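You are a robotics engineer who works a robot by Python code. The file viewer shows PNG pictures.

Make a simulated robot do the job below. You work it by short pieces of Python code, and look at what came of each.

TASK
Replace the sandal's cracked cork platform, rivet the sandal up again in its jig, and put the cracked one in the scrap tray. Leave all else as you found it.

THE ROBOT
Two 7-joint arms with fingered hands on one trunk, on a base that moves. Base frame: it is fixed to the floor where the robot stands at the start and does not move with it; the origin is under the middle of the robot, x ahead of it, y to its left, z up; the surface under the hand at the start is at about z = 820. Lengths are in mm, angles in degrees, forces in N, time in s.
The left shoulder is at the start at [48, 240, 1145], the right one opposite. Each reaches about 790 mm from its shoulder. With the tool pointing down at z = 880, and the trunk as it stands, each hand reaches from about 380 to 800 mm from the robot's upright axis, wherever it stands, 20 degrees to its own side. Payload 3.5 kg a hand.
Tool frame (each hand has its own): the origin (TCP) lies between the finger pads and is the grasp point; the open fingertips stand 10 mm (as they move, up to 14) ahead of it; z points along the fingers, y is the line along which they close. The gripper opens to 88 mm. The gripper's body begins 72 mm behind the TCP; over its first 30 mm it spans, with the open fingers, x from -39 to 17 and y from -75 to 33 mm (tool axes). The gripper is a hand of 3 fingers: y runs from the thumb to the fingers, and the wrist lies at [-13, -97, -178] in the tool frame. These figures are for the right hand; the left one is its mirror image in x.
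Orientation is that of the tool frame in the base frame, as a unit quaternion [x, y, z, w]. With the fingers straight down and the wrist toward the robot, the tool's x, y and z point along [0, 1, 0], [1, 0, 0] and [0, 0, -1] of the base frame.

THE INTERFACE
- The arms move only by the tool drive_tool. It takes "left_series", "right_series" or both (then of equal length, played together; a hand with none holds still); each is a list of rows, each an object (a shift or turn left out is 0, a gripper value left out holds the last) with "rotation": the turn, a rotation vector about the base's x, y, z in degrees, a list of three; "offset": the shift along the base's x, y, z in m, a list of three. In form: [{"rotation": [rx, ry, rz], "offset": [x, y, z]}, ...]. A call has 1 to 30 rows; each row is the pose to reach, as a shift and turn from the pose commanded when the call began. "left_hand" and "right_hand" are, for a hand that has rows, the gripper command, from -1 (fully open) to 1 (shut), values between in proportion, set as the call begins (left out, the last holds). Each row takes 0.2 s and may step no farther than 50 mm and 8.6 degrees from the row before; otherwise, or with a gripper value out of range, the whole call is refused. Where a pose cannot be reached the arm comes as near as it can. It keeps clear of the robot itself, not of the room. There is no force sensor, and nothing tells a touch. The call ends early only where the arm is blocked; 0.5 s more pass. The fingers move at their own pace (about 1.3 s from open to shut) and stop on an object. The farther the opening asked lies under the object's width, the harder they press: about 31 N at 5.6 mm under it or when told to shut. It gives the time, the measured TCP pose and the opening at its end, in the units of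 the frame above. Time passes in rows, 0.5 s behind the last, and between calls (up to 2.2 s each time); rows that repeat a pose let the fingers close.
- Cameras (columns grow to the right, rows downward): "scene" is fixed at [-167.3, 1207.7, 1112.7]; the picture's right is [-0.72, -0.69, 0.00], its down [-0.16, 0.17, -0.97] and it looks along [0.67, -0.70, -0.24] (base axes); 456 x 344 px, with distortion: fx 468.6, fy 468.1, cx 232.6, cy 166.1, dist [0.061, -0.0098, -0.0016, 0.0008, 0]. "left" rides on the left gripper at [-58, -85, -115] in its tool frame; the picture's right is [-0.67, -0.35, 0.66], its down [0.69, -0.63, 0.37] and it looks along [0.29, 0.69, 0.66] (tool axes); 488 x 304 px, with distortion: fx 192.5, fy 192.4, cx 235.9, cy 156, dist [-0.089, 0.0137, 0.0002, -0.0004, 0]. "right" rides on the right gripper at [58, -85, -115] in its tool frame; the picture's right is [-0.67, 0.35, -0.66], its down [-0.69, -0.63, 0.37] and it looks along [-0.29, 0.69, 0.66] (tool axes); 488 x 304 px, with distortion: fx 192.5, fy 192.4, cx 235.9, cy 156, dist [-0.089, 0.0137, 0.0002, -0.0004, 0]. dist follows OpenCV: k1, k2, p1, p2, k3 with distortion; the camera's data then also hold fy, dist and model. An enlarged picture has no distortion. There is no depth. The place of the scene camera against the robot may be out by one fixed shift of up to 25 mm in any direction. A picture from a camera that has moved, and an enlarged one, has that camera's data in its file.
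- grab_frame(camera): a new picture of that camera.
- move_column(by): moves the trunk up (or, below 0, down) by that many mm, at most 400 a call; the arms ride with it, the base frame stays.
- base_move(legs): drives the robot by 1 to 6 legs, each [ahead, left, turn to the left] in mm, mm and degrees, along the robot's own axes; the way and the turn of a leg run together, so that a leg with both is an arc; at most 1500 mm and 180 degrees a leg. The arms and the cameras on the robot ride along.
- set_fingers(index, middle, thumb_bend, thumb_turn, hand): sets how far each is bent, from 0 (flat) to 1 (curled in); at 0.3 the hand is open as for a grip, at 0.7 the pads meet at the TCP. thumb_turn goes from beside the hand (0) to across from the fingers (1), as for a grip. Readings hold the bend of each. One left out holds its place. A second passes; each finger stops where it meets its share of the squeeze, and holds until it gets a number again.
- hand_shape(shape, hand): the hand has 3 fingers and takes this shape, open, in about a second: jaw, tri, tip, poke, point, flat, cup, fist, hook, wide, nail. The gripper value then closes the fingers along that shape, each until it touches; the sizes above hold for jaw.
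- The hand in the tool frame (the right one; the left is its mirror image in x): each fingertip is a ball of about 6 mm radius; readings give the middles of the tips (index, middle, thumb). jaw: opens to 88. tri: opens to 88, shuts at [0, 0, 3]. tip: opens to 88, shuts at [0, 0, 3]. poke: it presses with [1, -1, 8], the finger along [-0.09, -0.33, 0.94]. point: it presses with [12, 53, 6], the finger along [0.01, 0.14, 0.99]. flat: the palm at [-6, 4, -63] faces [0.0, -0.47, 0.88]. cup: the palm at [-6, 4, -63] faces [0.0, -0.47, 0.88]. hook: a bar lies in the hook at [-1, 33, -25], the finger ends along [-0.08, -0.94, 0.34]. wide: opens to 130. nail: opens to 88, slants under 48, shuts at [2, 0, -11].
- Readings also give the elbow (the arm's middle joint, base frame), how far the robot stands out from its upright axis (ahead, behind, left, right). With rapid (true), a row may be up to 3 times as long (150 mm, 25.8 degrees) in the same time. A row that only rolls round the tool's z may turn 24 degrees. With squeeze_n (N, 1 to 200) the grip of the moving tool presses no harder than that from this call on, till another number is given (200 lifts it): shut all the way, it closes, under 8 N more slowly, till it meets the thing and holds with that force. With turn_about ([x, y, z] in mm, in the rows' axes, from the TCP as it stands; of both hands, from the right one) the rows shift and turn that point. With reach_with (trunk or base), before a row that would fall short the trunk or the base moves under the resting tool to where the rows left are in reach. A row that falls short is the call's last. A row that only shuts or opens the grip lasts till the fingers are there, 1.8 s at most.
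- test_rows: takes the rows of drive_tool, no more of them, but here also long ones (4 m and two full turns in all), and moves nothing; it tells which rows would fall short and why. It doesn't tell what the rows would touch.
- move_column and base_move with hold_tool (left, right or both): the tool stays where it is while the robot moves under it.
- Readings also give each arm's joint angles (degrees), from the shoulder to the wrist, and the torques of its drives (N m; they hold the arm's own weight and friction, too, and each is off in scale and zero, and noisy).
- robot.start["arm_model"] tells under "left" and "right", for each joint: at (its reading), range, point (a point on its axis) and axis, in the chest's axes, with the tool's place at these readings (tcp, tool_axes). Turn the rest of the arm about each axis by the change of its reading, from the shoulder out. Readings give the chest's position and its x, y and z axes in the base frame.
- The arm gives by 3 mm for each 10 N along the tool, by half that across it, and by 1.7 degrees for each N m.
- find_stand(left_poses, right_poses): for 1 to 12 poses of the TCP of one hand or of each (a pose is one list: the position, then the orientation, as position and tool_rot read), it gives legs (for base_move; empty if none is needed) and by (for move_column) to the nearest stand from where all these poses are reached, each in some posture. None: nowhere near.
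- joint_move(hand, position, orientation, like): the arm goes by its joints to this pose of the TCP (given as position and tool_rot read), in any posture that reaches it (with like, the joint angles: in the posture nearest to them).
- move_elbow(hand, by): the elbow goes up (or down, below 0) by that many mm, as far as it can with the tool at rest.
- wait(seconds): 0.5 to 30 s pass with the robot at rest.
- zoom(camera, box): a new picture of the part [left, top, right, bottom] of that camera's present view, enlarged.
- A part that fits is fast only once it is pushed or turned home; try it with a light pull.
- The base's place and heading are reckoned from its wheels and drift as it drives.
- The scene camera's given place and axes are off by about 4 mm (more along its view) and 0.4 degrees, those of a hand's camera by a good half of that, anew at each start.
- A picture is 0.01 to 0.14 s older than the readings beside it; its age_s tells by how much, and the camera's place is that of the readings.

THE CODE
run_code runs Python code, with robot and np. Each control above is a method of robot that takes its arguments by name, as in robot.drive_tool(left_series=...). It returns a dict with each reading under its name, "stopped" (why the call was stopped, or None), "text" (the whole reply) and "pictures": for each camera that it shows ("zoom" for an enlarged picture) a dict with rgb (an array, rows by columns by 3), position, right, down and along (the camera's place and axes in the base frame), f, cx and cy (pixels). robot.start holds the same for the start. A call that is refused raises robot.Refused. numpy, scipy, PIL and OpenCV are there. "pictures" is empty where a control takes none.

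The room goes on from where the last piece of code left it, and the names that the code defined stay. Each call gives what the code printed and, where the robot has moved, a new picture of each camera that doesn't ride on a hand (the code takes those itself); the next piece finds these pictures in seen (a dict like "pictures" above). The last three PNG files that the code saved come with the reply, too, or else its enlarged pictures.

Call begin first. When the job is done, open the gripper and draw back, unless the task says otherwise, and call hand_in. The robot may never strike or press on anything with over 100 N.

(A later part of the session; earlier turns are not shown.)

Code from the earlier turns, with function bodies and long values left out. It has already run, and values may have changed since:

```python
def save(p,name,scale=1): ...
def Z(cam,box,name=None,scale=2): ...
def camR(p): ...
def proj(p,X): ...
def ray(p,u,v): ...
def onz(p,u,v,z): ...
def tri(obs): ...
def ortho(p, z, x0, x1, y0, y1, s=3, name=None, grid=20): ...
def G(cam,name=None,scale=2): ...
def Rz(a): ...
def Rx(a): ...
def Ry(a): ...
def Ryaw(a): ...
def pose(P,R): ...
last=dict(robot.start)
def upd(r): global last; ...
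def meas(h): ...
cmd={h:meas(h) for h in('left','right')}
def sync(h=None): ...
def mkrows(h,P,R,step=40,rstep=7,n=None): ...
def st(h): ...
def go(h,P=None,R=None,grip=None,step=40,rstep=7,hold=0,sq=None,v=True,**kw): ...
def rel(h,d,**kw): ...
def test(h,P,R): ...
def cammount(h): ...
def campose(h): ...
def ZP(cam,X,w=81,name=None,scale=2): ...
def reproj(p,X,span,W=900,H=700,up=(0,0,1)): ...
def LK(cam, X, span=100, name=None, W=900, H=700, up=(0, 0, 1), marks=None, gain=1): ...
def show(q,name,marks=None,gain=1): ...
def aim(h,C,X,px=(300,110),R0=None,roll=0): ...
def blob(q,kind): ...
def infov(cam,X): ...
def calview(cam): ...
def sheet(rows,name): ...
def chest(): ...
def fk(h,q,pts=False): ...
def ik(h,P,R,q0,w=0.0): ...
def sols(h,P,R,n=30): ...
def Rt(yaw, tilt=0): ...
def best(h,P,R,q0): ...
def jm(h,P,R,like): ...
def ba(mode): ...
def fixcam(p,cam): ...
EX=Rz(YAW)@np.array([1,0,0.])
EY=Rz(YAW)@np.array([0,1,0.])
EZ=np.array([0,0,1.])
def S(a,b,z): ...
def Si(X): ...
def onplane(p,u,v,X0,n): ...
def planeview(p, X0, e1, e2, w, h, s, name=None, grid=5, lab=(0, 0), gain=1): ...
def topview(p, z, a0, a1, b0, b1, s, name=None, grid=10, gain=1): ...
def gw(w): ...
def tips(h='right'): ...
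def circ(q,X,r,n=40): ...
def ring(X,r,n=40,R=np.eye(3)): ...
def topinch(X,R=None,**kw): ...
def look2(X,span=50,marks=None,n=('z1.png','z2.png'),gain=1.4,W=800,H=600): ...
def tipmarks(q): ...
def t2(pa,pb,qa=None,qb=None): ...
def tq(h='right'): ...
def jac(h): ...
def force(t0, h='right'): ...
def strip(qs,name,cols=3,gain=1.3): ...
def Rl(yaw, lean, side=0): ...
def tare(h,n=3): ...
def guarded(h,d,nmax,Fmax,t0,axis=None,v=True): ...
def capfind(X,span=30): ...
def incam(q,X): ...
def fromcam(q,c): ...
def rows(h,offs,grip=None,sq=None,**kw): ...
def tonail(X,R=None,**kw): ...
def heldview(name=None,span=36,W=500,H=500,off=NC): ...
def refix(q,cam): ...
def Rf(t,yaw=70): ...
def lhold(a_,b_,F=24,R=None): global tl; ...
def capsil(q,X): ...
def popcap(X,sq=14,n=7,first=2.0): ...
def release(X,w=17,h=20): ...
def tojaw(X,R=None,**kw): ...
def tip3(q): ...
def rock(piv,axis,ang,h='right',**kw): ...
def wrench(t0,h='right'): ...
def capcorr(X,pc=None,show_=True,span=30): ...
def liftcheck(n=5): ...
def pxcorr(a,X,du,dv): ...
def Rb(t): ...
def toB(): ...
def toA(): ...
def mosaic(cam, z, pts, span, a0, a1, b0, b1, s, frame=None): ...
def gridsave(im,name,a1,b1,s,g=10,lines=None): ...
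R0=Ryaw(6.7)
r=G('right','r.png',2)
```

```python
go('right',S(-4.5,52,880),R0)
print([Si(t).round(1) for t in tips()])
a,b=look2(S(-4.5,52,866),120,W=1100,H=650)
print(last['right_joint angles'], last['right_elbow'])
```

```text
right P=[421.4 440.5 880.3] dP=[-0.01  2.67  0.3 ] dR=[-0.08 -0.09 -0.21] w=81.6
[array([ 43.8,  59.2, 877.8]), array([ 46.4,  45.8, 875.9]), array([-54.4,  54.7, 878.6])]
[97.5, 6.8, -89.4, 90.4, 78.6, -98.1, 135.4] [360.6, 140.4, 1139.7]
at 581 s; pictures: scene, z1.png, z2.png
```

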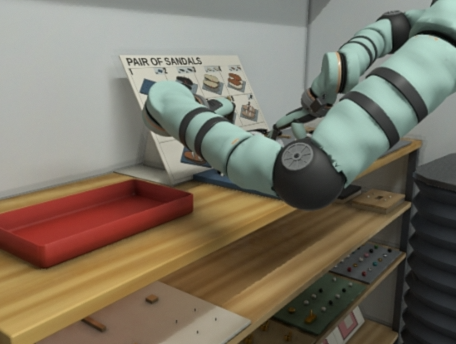

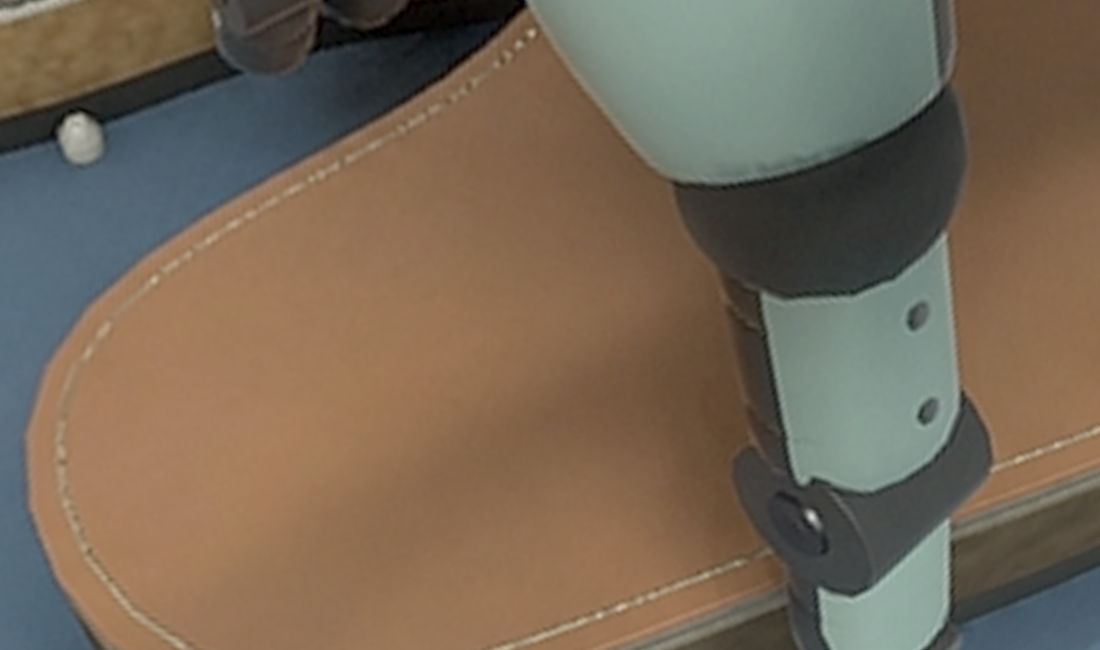

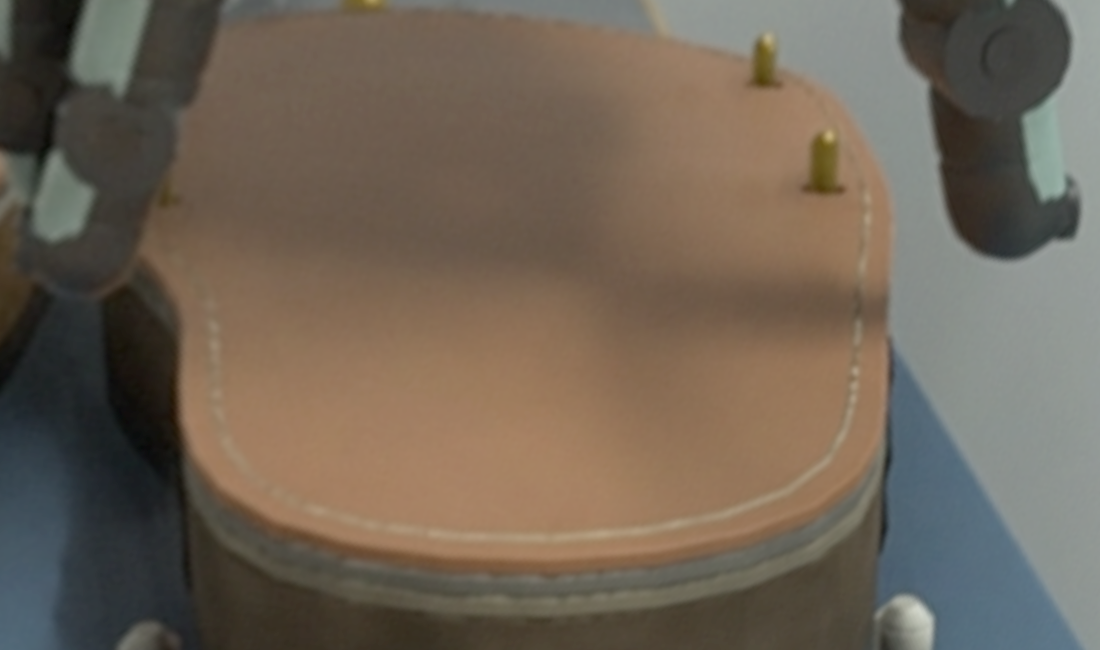

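```python
from scipy.spatial.transform import Rotation as Rot
def tipsT(h='right'):
    P,R=meas(h)
    return np.array([R.T@(np.array(t)-P) for t in last[h+'_fingertips']]) if not isinstance(last[h+'_fingertips'],dict) else last[h+'_fingertips']
print(last['right_fingertips'], meas('right'))
for w in [82,78,74,70]:
    go('right',grip=gw(w),hold=2,sq=20,v=False)
    P,R=meas('right')
    print(w,last['right_gripper_width'],[ (R.T@(t-P)).round(1) for t in tips()], last['right_bend'])
    if w==78: LK('left',S(-4.5,52,880),130,'z2.png',W=1100,H=650,gain=1.6)
go('right',grip=-1,hold=2)
```

```text
[[4.7, 48.0, 2.6], [-8.7, 50.6, 4.5], [-0.1, -50.2, 1.6]] (array([421.4, 440.5, 880.3]), array([[-0.11,  0.99,  0.  ],
       [ 0.99,  0.11, -0.  ],
       [-0.  ,  0.  , -1.  ]]))
82 83.3 [array([ 4.8, 43.8,  4.2]), array([-9.4, 46.8,  2.3]), array([  0.2, -47.8,   2. ])] [0.34, 0.33, 0.32, 0.97]
78 79.5 [array([ 4.9, 41.4,  5.1]), array([-9. , 44.2,  3.6]), array([ -0.2, -40.7,   3.9])] [0.35, 0.35, 0.34, 0.98]
74 73.1 [array([ 4.7, 41.9,  3.4]), array([-9.6, 42.1,  3.6]), array([ -0.8, -39.9,   2.9])] [0.37, 0.37, 0.38, 0.99]
70 69.0 [array([ 5.5, 39.7,  2.8]), array([-8.8, 41. ,  3.5]), array([  0.3, -41. ,   2.6])] [0.39, 0.38, 0.39, 0.99]
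right P=[421.4 440.4 880.8] dP=[-0.01  2.57  0.8 ] dR=[-0.07 -0.25 -0.21] w=87.7
at 589 s; pictures: scene, z2.png
```

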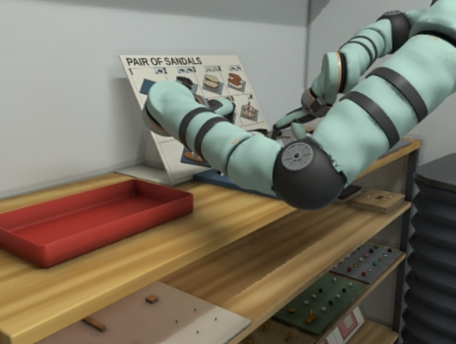

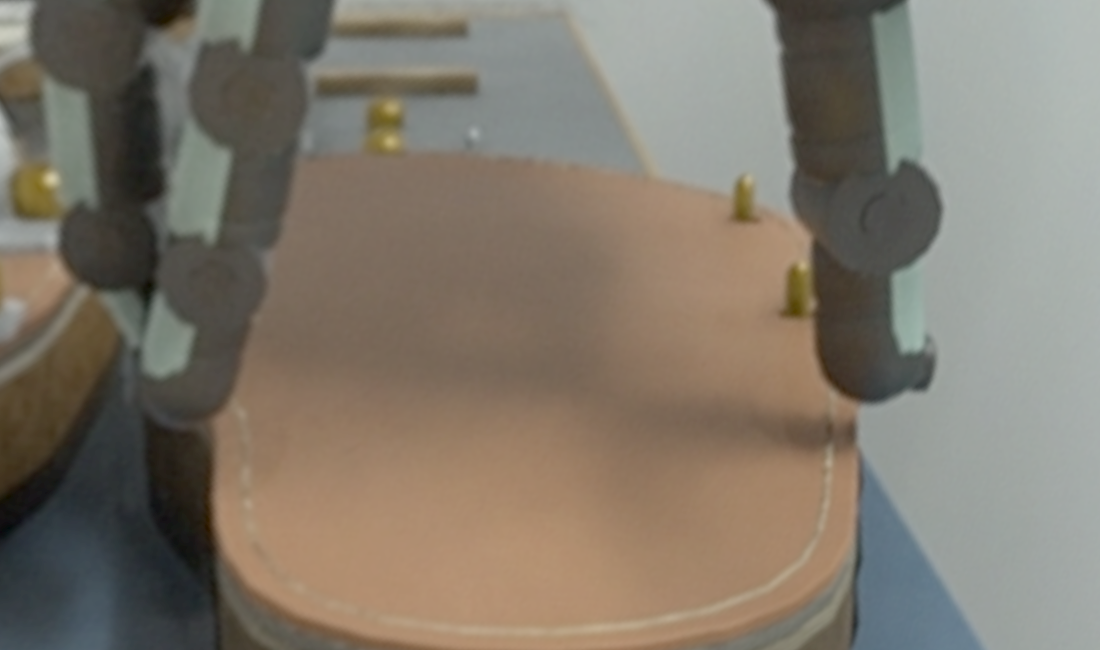

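```python
go('right',grip=gw(58),hold=3,sq=20)
go('right',S(-4.5,52,878.5),R0)
t0=tare('right')
for i in range(8):
    rel('right',[0,0,-0.8],v=False)
    f=force(t0)
    print(round(cmd['right'][0][2],1), meas('right')[0][2], np.round(f,1))
    if abs(f[2])>3.5: break
LK('left',S(-4.5,52,866),110,'z2.png',W=1100,H=650,gain=1.6);
```

```text
right P=[421.4 440.4 880.8] dP=[-0.01  2.57  0.8 ] dR=[-0.07 -0.25 -0.21] w=59.5
right P=[421.4 439.5 879.2] dP=[-0.01  1.67  0.7 ] dR=[-0.07 -0.25 -0.21] w=59.5
877.7 878.9 [-0.6 -0.3  0.9]
876.9 877.1 [-0.4  0.1  0.4]
876.1 876.1 [-0.3 -0.6  0.7]
875.3 876.4 [0.2 0.8 0.5]
874.5 876.0 [1.1 0.9 1.4]
873.7 874.2 [-1.2 -1.4  6.3]
at 595 s; pictures: scene, z2.png
```

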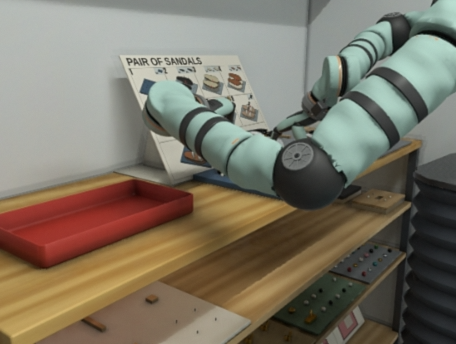

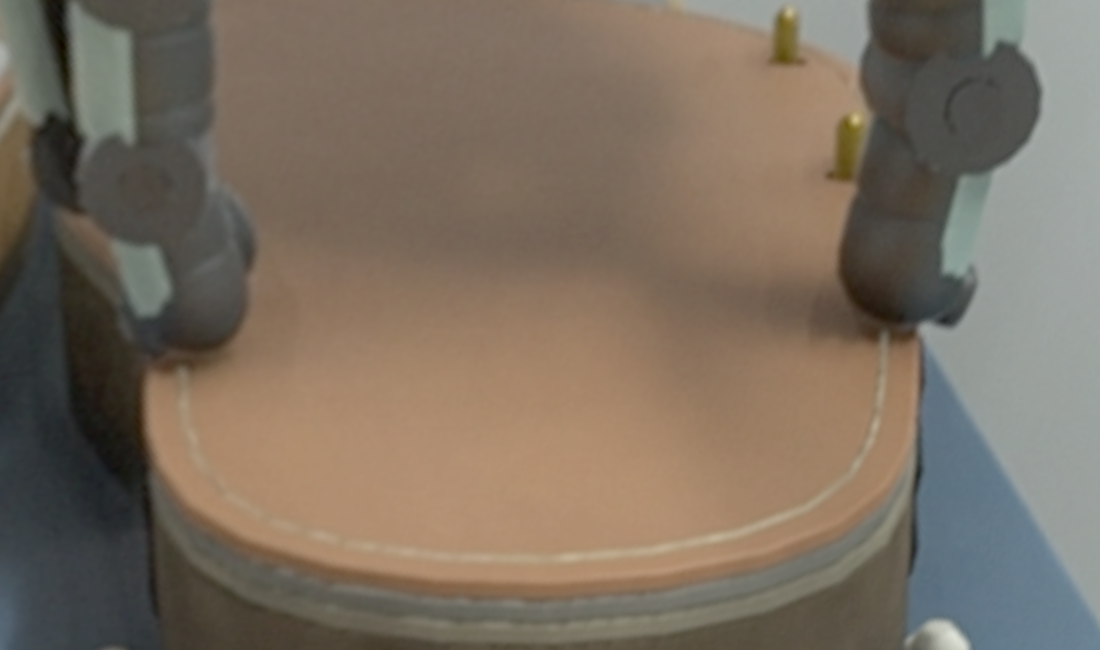

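```python
def Rax(ax,deg): return Rot.from_rotvec(np.array(ax,float)*np.radians(deg)).as_matrix()
RI=Rax(EY,-0.5)@R0
go('right',S(-4.5,52,879),RI,v=False)
go('right',grip=-1,hold=3,sq=20)
go('right',S(-4.5,52,867.1),RI,step=6)
t0=tare('right')
q0=LK('left',S(-4.5,52,866),120,None,W=1000,H=500,gain=1.6)
go('right',grip=1,sq=16,hold=6)
print(force(t0).round(1))
q1=LK('left',S(-4.5,52,866),120,None,W=1000,H=500,gain=1.6)
rel('right',[0,0,3.5],step=2)
print(force(t0).round(1))
q2=LK('left',S(-4.5,52,866),120,None,W=1000,H=500,gain=1.6)
strip([q0,q1,q2],'z2.png',cols=1,gain=1.6)
```

```text
right P=[422.1 437.9 878.2] dP=[ 0.69  0.07 -0.8 ] dR=[-0.2   0.16 -0.13] w=82.0
right P=[422.1 439.2 866.6] dP=[ 0.69  1.37 -0.5 ] dR=[-0.12  0.25 -0.13] w=82.0
right P=[422.1 439.1 866.8] dP=[ 0.69  1.27 -0.3 ] dR=[-0.04  0.17 -0.21] w=72.3
[-0.6  0.6  0.3]
right P=[422.2 438.5 872.7] dP=[0.79 0.67 2.1 ] dR=[-0.12  0.25 -0.13] w=64.6
[0.4 0.5 5.2]
at 606 s; pictures: scene, z2.png
```

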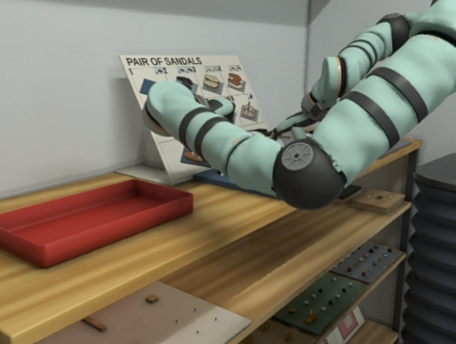

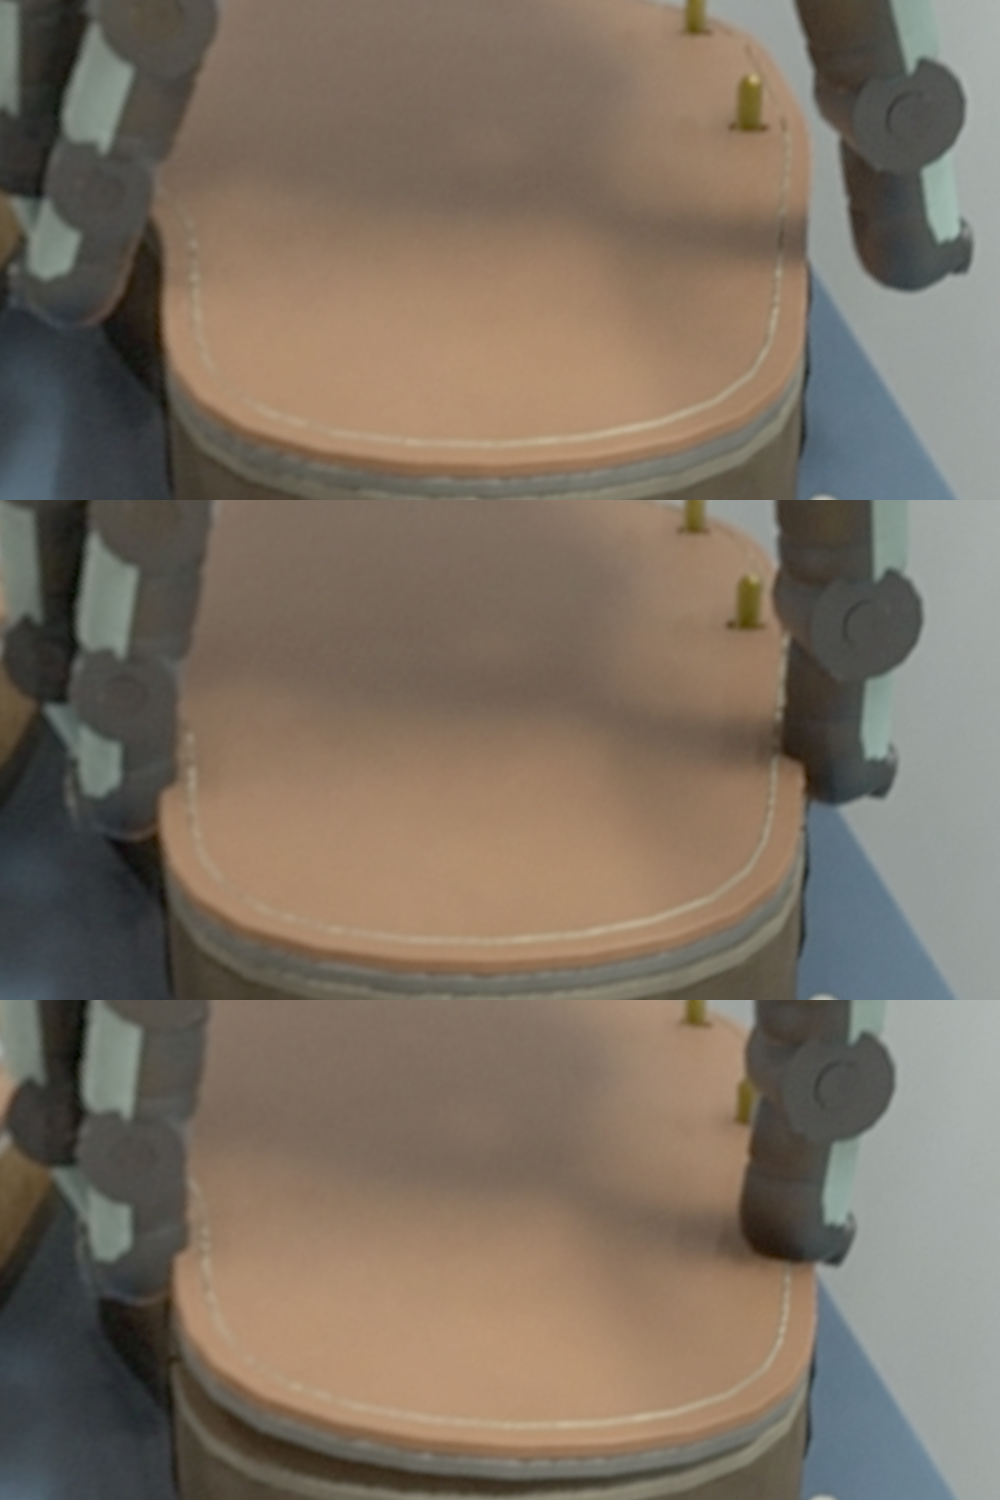

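```python
go('right',grip=1,sq=2,hold=2)
go('right',grip=-1,hold=5,sq=20)
RI=Rax(EY,-1.5)@R0
go('right',S(-4.5,52,866.2),RI,step=6)
t0=tare('right')
q0=LK('left',S(-4.5,52,862),120,None,W=1000,H=500,gain=1.6)
go('right',grip=1,sq=9,hold=8)
print(force(t0).round(1))
q1=LK('left',S(-4.5,52,862),120,None,W=1000,H=500,gain=1.6)
for i in range(2):
    rel('right',[0,0,1.5],step=2)
    print(force(t0).round(1))
q2=LK('left',S(-4.5,52,862),120,None,W=1000,H=500,gain=1.6)
strip([q0,q1,q2],'z2.png',cols=1,gain=1.6)
```

```text
right P=[422.6 438.5 872.3] dP=[1.19 0.67 1.7 ] dR=[-0.13  0.41 -0.21] w=63.6
right P=[422.1 437.7 870.3] dP=[ 0.69 -0.13 -0.3 ] dR=[-0.2   0.16 -0.05] w=84.5
right P=[421.5 438.2 865.9] dP=[ 0.09  0.37 -0.3 ] dR=[ 0.06  0.21 -0.05] w=84.5
right P=[421.7 438.4 866. ] dP=[ 0.29  0.57 -0.2 ] dR=[ 0.06  0.21 -0.05] w=73.8
[1.1 0.9 1. ]
right P=[421.6 438.  867.7] dP=[0.19 0.17 0.  ] dR=[ 0.06  0.21 -0.05] w=73.7
[ 1.5  1.7 -1.4]
right P=[421.3 438.4 869.4] dP=[-0.11  0.57  0.2 ] dR=[ 0.06  0.21 -0.05] w=73.7
[ 2.3  2.  -2.4]
at 615 s; pictures: scene, z2.png
```

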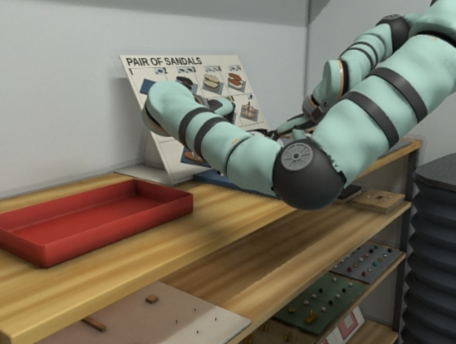

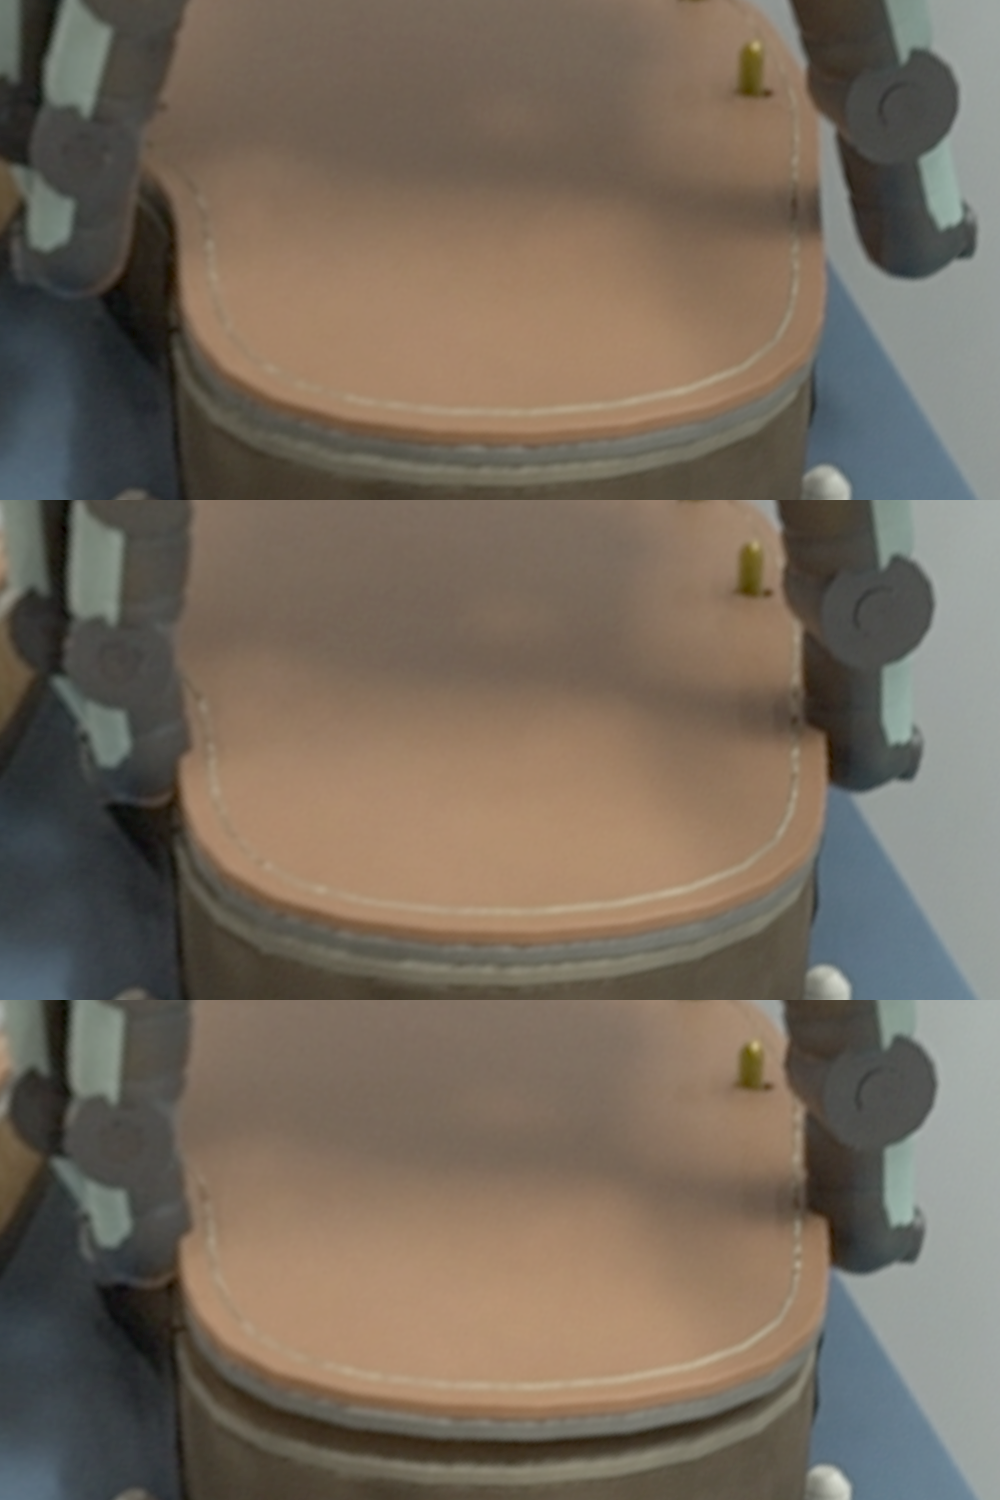

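```python
rel('right',1.0*EX+0.6*EY)
print(force(t0).round(1))
def postviews(name='z1.png',z=868,span=26,gain=1.6,cams=('right','left')):
    qs=[]
    for cam in cams:
        for (a_,b_) in [(43.8,-1.2),(-44.2,-1.3),(45.8,-61.3),(-46.2,-61.7)]:
            try:
                qs.append(LK(cam,S(a_,b_,z),span,None,W=300,H=300))
            except Exception as e:
                print(cam,a_,b_,e)
    strip(qs,name,cols=4,gain=gain)
    return qs
qs=postviews()
q2=LK('left',S(-4.5,20,862),150,'z2.png',W=1000,H=700,gain=1.6)
```

```text
right P=[421.7 438.7 869.6] dP=[-0.63  0.16  0.4 ] dR=[ 0.06  0.21 -0.05] w=72.8
[ 1.1  0.4 -1.3]
at 615 s; pictures: scene, z1.png, z2.png
```

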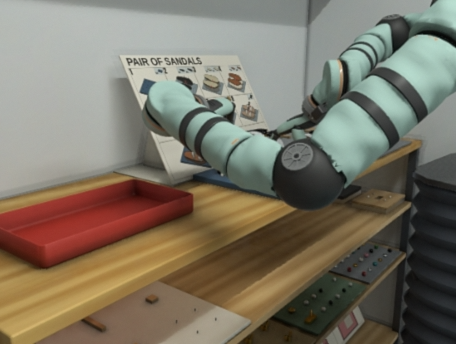

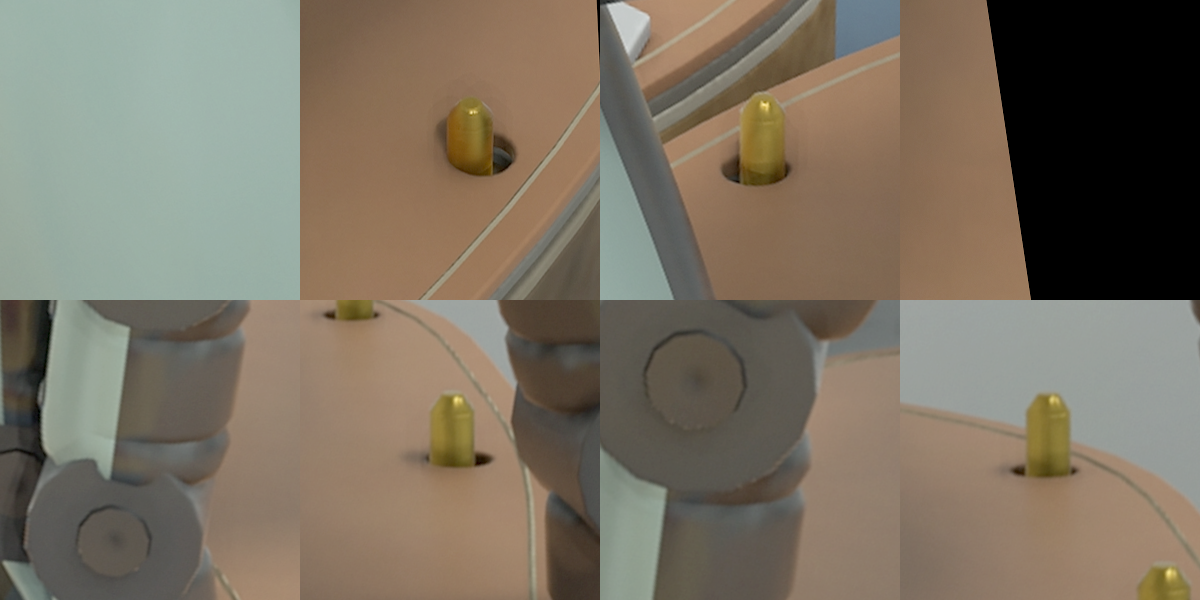

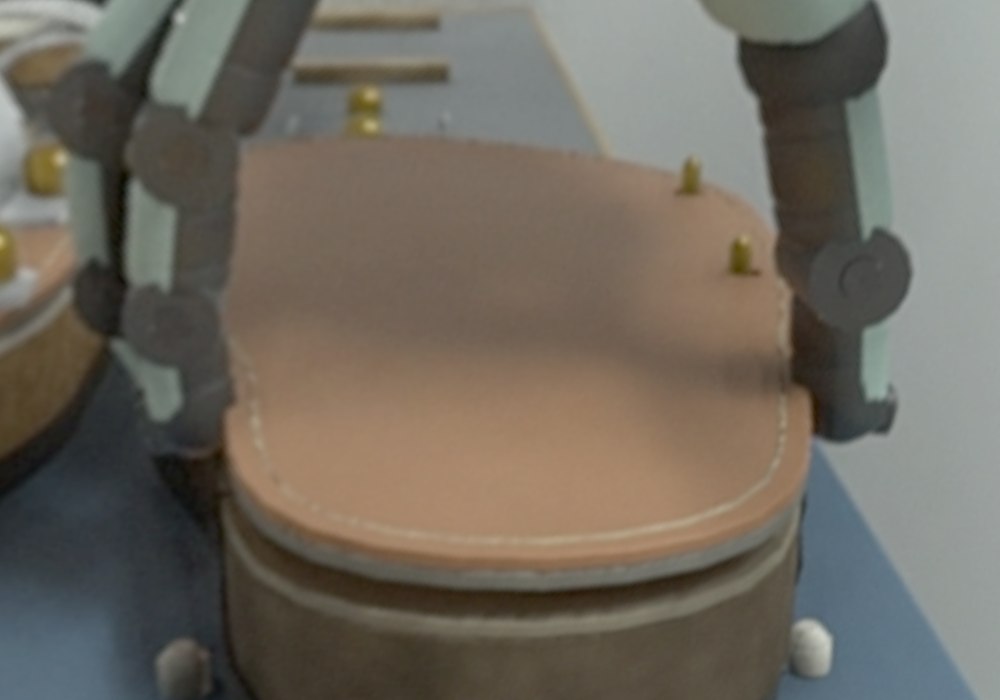

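```python
rel('right',0.7*EX+0.6*EY)
print(force(t0).round(1))
def pv():
    return [LK('right',S(-44.2,-1.3,868),26,None,W=300,H=300),LK('right',S(45.8,-61.3,868),26,None,W=300,H=300),LK('left',S(-44.2,-1.3,868),26,None,W=300,H=300),LK('left',S(-46.2,-61.7,868),26,None,W=300,H=300)]
qs=pv()
rel('right',[0,0,2]); print(force(t0).round(1))
qs+=pv()
strip(qs,'z1.png',cols=4,gain=1.5)
```

```text
right P=[422.5 439.3 869.9] dP=[-0.45  0.08  0.7 ] dR=[ 0.07  0.21 -0.21] w=72.4
[ 0.3 -0.9 -0.9]
right P=[422.7 439.  869.7] dP=[-0.25 -0.22 -1.5 ] dR=[ 0.07  0.21 -0.21] w=72.4
[ 0.5 -0.7 -1.1]
at 616 s; pictures: scene, z1.png
```

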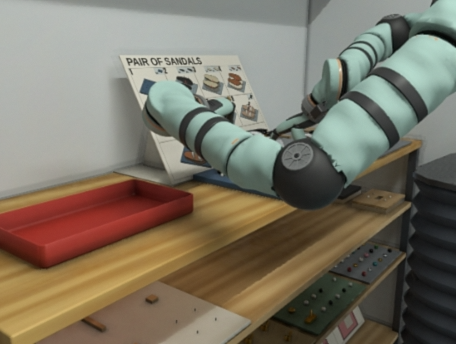

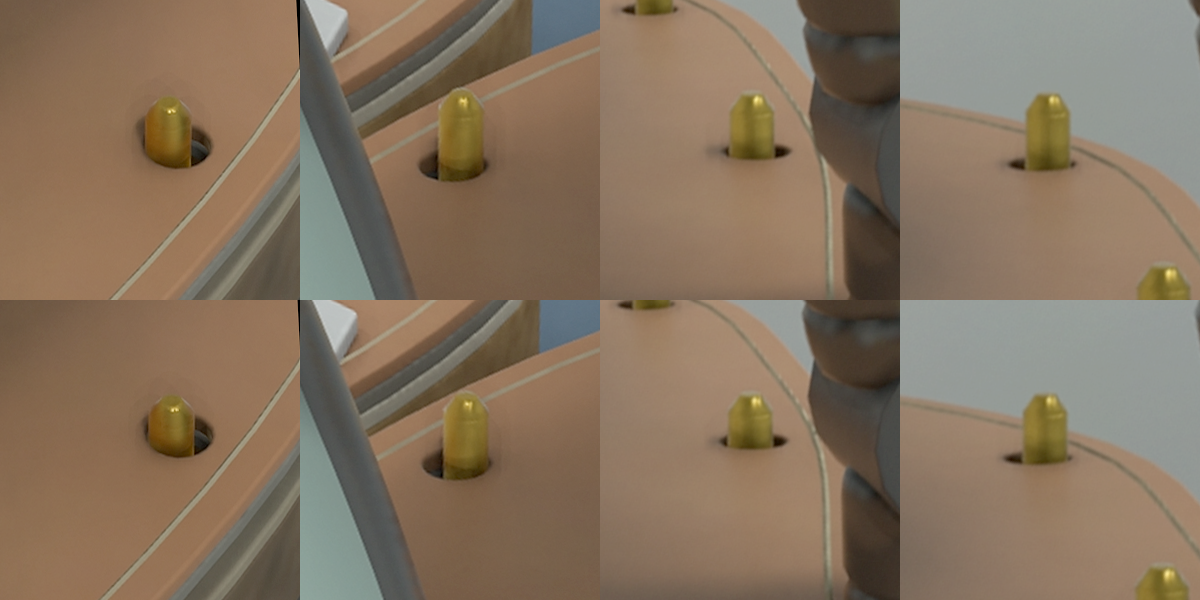

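```python
go('right',grip=1,sq=14,hold=3); print(force(t0).round(1))
go('right',grip=1,sq=20,hold=3); print(force(t0).round(1))
qs=pv()
rel('right',[0,0,2]); print(force(t0).round(1))
qs+=pv()
rel('right',[0,0,2]); print(force(t0).round(1))
qs+=pv()
strip(qs,'z1.png',cols=4,gain=1.5)
q2=LK('left',S(-4.5,20,868),150,'z2.png',W=1000,H=700,gain=1.6)
```

```text
right P=[422.6 438.8 870. ] dP=[-0.35 -0.42 -1.2 ] dR=[ 0.06  0.21 -0.05] w=74.3
[ 0.6  0.5 -0.6]
right P=[422.4 438.8 870. ] dP=[-0.55 -0.42 -1.2 ] dR=[ 0.07  0.21 -0.21] w=74.2
[ 0.1  0.2 -0.4]
right P=[423.2 439.6 873.3] dP=[0.25 0.38 0.1 ] dR=[ 0.07  0.21 -0.21] w=74.2
[-0.  -0.2 -0.9]
right P=[422.9 439.2 875.3] dP=[-0.05 -0.02  0.1 ] dR=[ 0.07  0.21 -0.21] w=74.2
[ 1.1  0.8 -2.1]
at 619 s; pictures: scene, z1.png, z2.png
```

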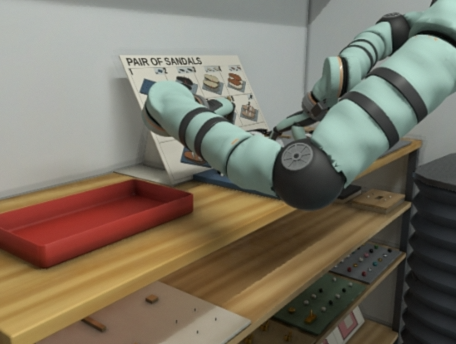

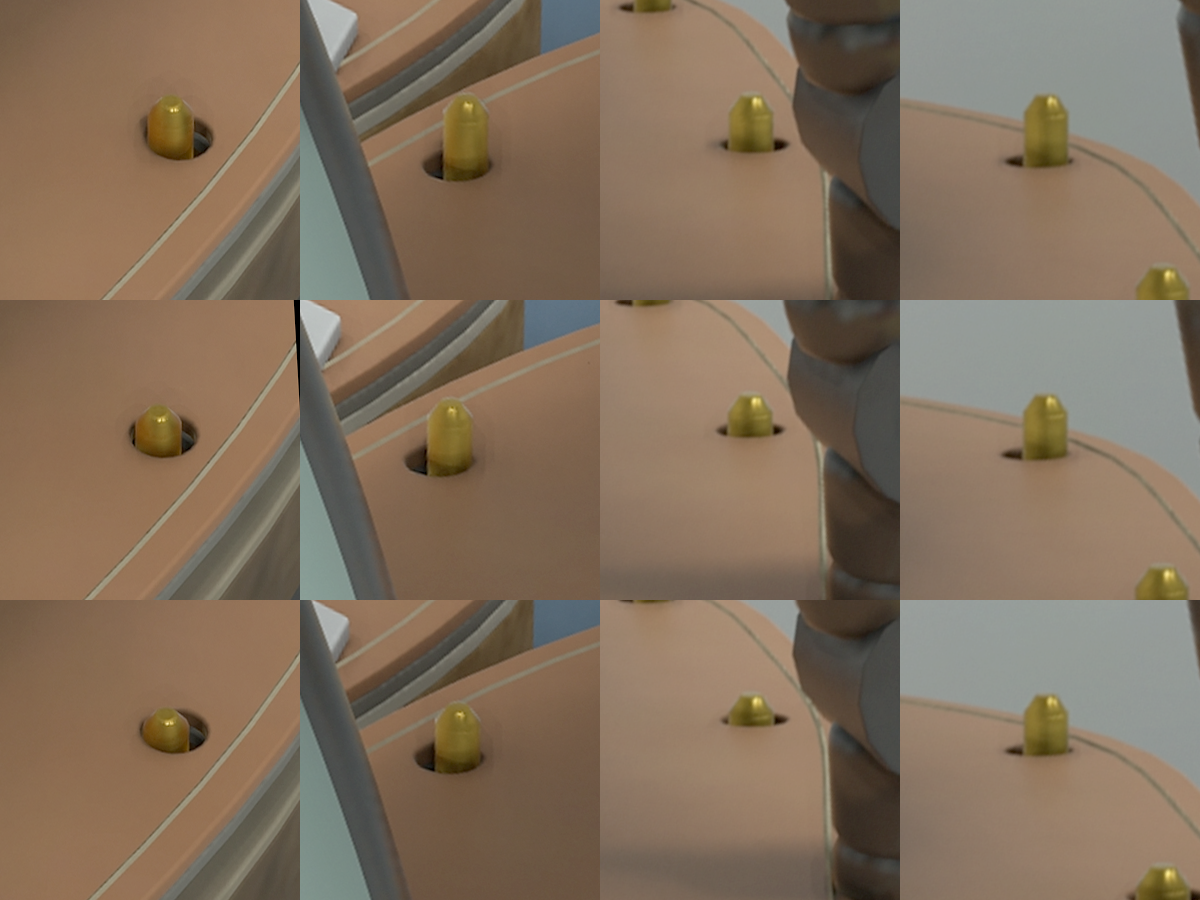

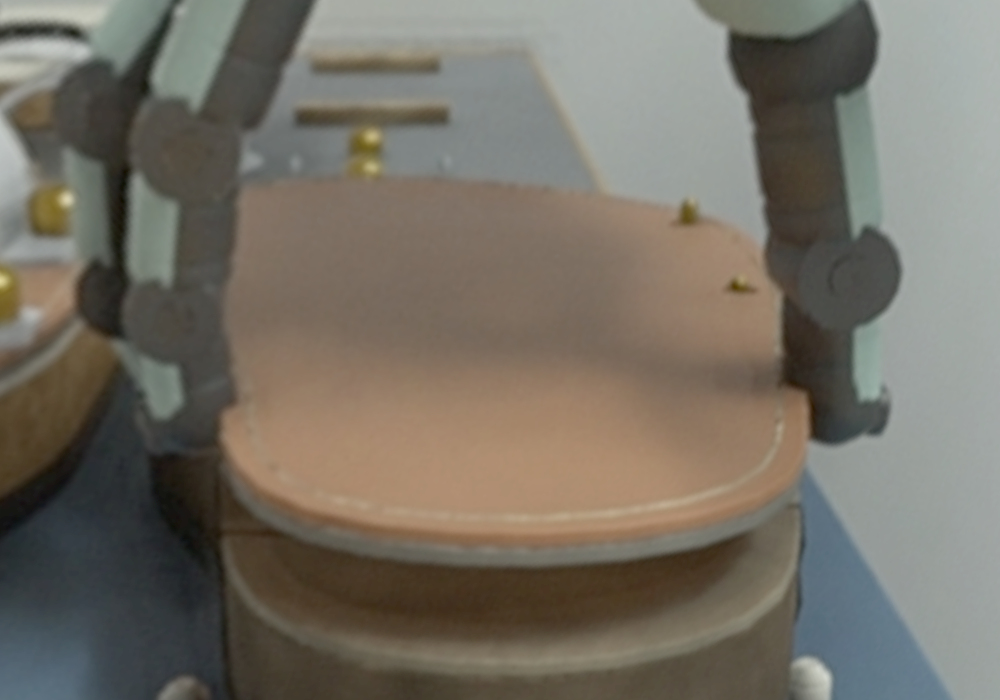

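```python
def turn(h,Rd,about=None,shift=(0,0,0),**kw):
    P,R=cmd[h]
    about=P if about is None else np.array(about,float)
    return go(h,about+Rd@(P-about)+np.array(shift,float),Rd@R,**kw)
BC=cmd['right'][0]+[0,0,-3.2]
turn('right',Rax(EZ,-0.6),BC,0.5*EX+0.5*EY); print(force(t0).round(1))
qs=pv()
for i in range(2):
    turn('right',Rax(EX,-3),cmd['right'][0]+[0,0,-3.2]); print(force(t0).round(1))
    qs+=pv()
strip(qs,'z1.png',cols=4,gain=1.5)
q2=LK('left',S(-4.5,20,868),150,'z2.png',W=1000,H=700,gain=1.6)
```

```text
right P=[423.2 439.4 875.7] dP=[-0.19 -0.37  0.5 ] dR=[ 0.07  0.21 -0.1 ] w=74.2
[ 0.7  0.5 -1.3]
right P=[423.2 440.1 875.9] dP=[-0.17  0.16  0.7 ] dR=[ 0.08 -0.01 -0.14] w=74.2
[-0.8 -0.8  0.8]
right P=[422.9 440.2 875.9] dP=[-0.45  0.1   0.71] dR=[ 0.14  0.18 -0.01] w=74.2
[-0.7 -0.6  0.1]
at 621 s; pictures: scene, z1.png, z2.png
```

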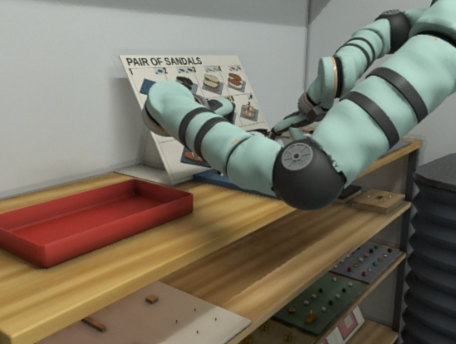

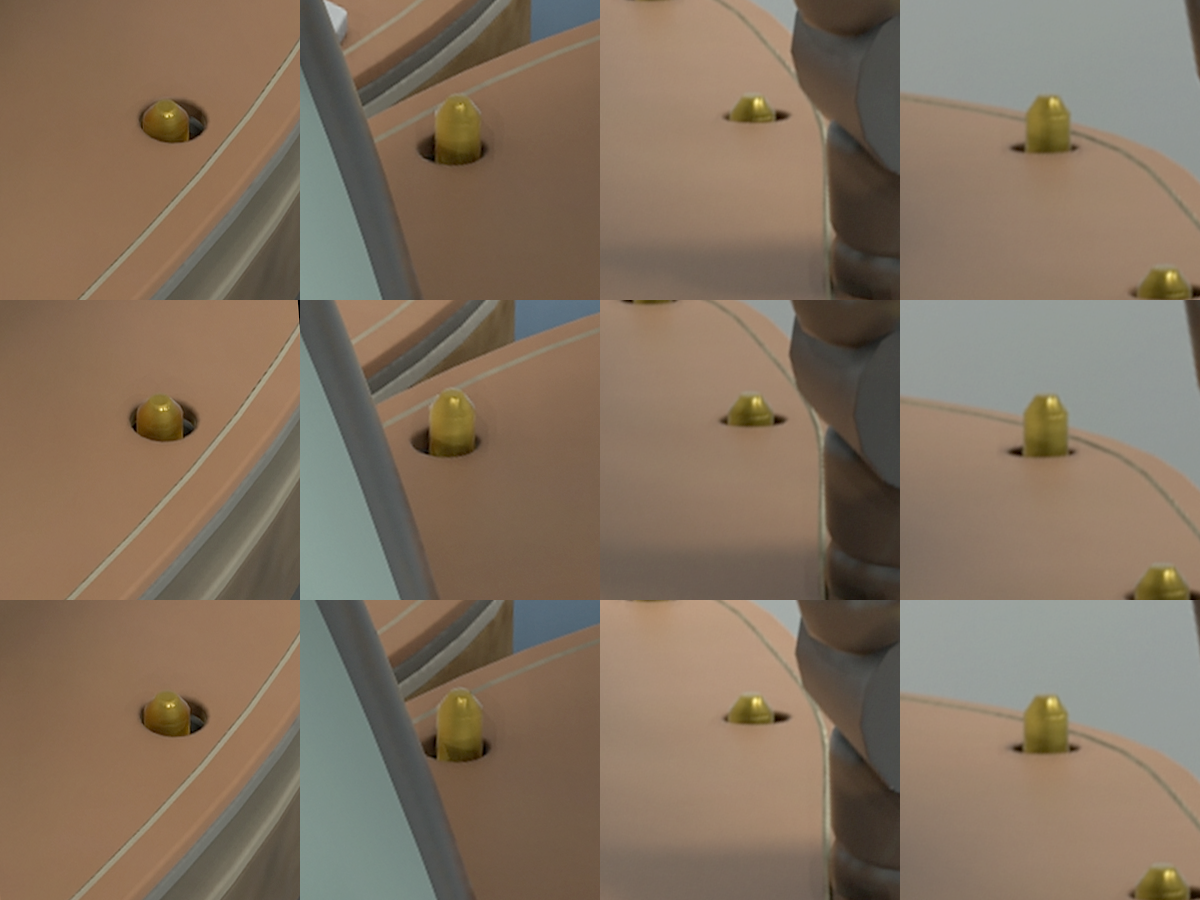

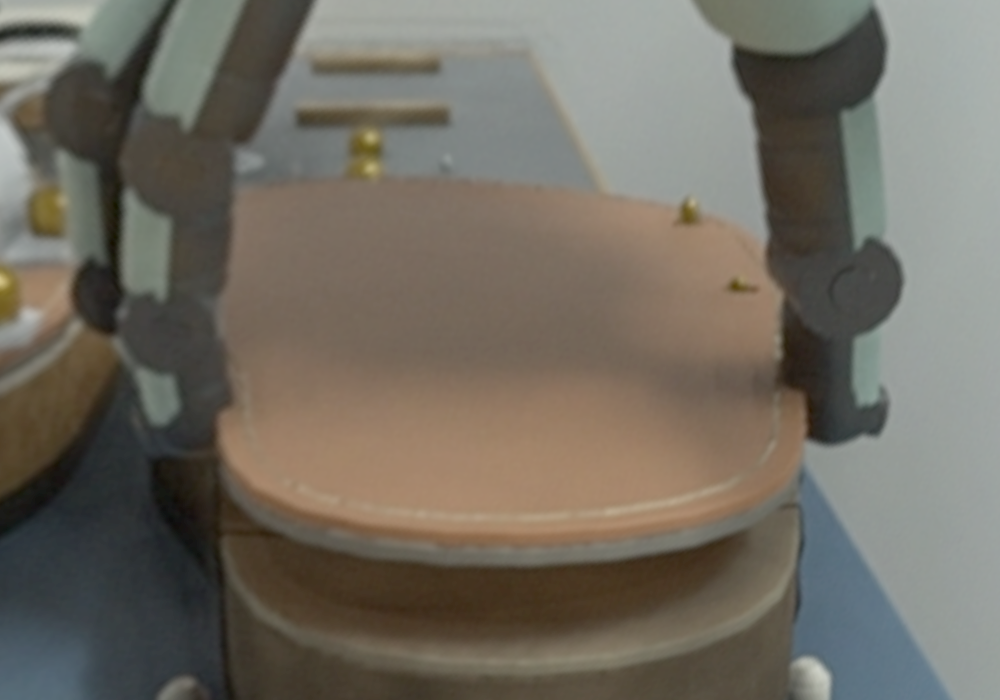

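```python
print(last['text'])
qa=LK('right',S(36,48,872),50,None,W=700,H=600)
qb=LK('left',S(36,48,872),50,None,W=700,H=600)
strip([qa,qb],'z1.png',cols=2,gain=1.8)
r=G('right','r.png',2)
```

```text
time: 620.7
left_position: [502.2, 536.5, 936.2]
left_tool_rot: [0.923, 0.04, 0.183, 0.335]
left_gripper_width: 0.1
left_shape: poke
left_bend: [0.71, 0.93, 1.0, 1.0]
left_fingertips: [[-1.4, -2.0, 1.2], [8.2, -3.1, -39.0], [-6.2, -2.3, -34.1]]
left_joint angles: [24.9, 43.7, 1.5, 88.1, 143.0, -88.1, -63.0]
left_joint torques: [12.01, 8.55, 2.87, 3.82, 0.55, 0.55, 0.11]
left_elbow: [171.3, 721.2, 951.4]
right_position: [422.9, 440.2, 875.9]
right_tool_rot: [0.667, 0.743, -0.025, 0.046]
right_gripper_width: 74.2
right_shape: jaw
right_bend: [0.39, 0.36, 0.36, 0.98]
right_fingertips: [[6.4, 40.5, 3.5], [-8.6, 42.2, 4.0], [1.3, -42.8, 3.1]]
right_joint angles: [98.8, 3.0, -90.8, 86.1, 82.0, -102.7, 135.1]
right_joint torques: [12.57, 3.17, 6.94, 0.05, -0.43, -0.11, 0.04]
right_elbow: [351.6, 162.7, 1138.3]
right joints allow a turn about the tool's z of: [30.0, -150.0]
trunk travel left (down, up): [-229.0, 225.0]
robot x, y, heading: [-2.5, 282.5, 0.1]
stands out: [516.0, 230.0, 510.0, 310.0]
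chest position: [14.3, 287.2, 1153.9]
chest axes: [[0.9906, 0.0028, -0.1369], [-0.0031, 1.0, -0.0024], [0.1369, 0.0028, 0.9906]]
at 621 s; pictures: z1.png, r.png
```

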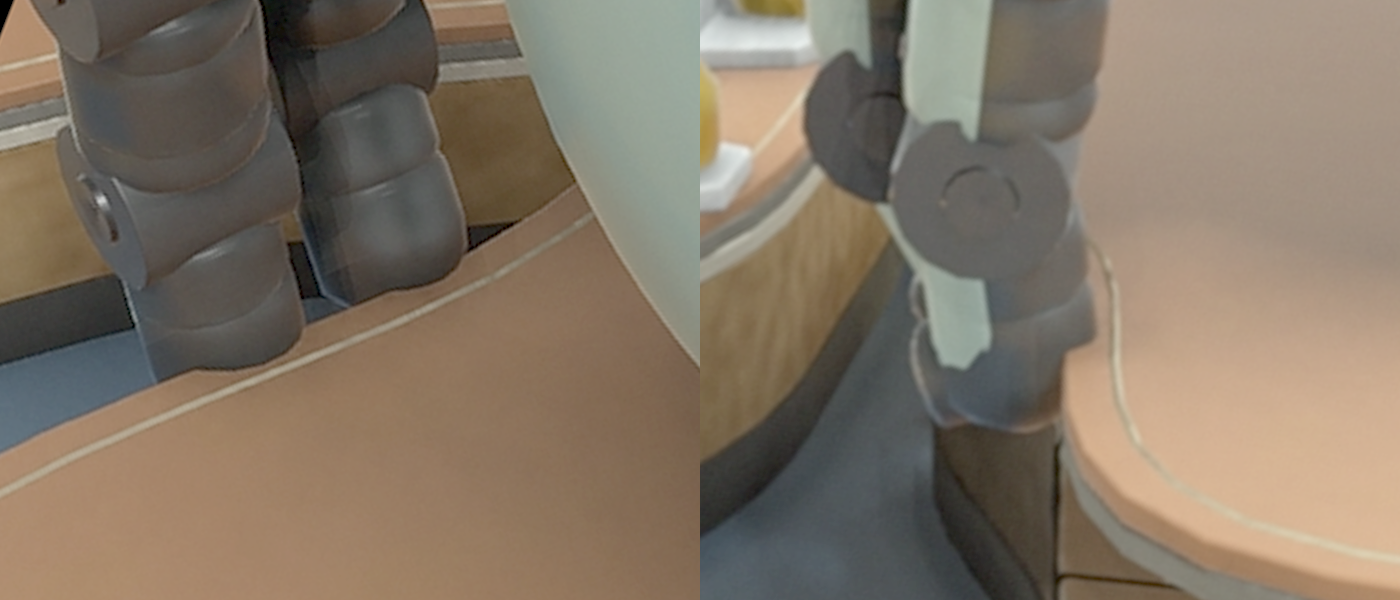

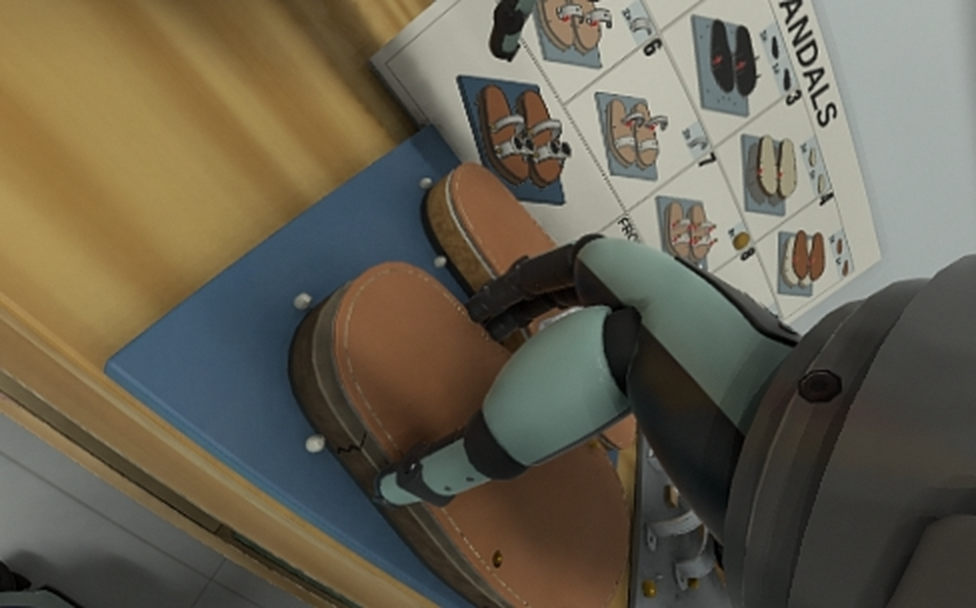

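```python
go('right',grip=1,sq=40,hold=4); print(force(t0).round(1), last['right_bend'])
qs=pv()
for i in range(2):
    turn('right',Rax(EX,-4),cmd['right'][0]+cmd['right'][1]@[0,0,3.2]); print(force(t0).round(1), last['right_bend'], last['right_fingertips'])
    qs+=pv()
strip(qs,'z1.png',cols=4,gain=1.5)
q2=LK('left',S(-4.5,20,868),150,'z2.png',W=1000,H=700,gain=1.6)
```

```text
right P=[423.2 440.5 876.3] dP=[-0.15  0.4   1.11] dR=[ 0.23  0.11 -0.01] w=73.2
[-0.4  0.7  0.1] [0.39, 0.37, 0.35, 0.98]
right P=[415.4 441.3 876.9] dP=[-7.93  0.98  1.74] dR=[ 0.18 -0.16 -0.27] w=55.5
[-14.2   3.6   3.8] [0.63, 0.5, 0.35, 0.99] [[2.6, 15.7, 1.9], [-8.1, 28.9, 3.0], [1.4, -31.3, 3.5]]
right P=[413.2 442.4 876.1] dP=[-10.1    1.86   0.99] dR=[0.21 0.46 0.12] w=24.1
[-21.    6.1   1.7] [0.73, 0.6, 0.55, 1.0] [[4.5, 3.0, -2.0], [-9.0, 18.8, 0.8], [2.0, -24.4, 3.1]]
at 623 s; pictures: scene, z1.png, z2.png
```

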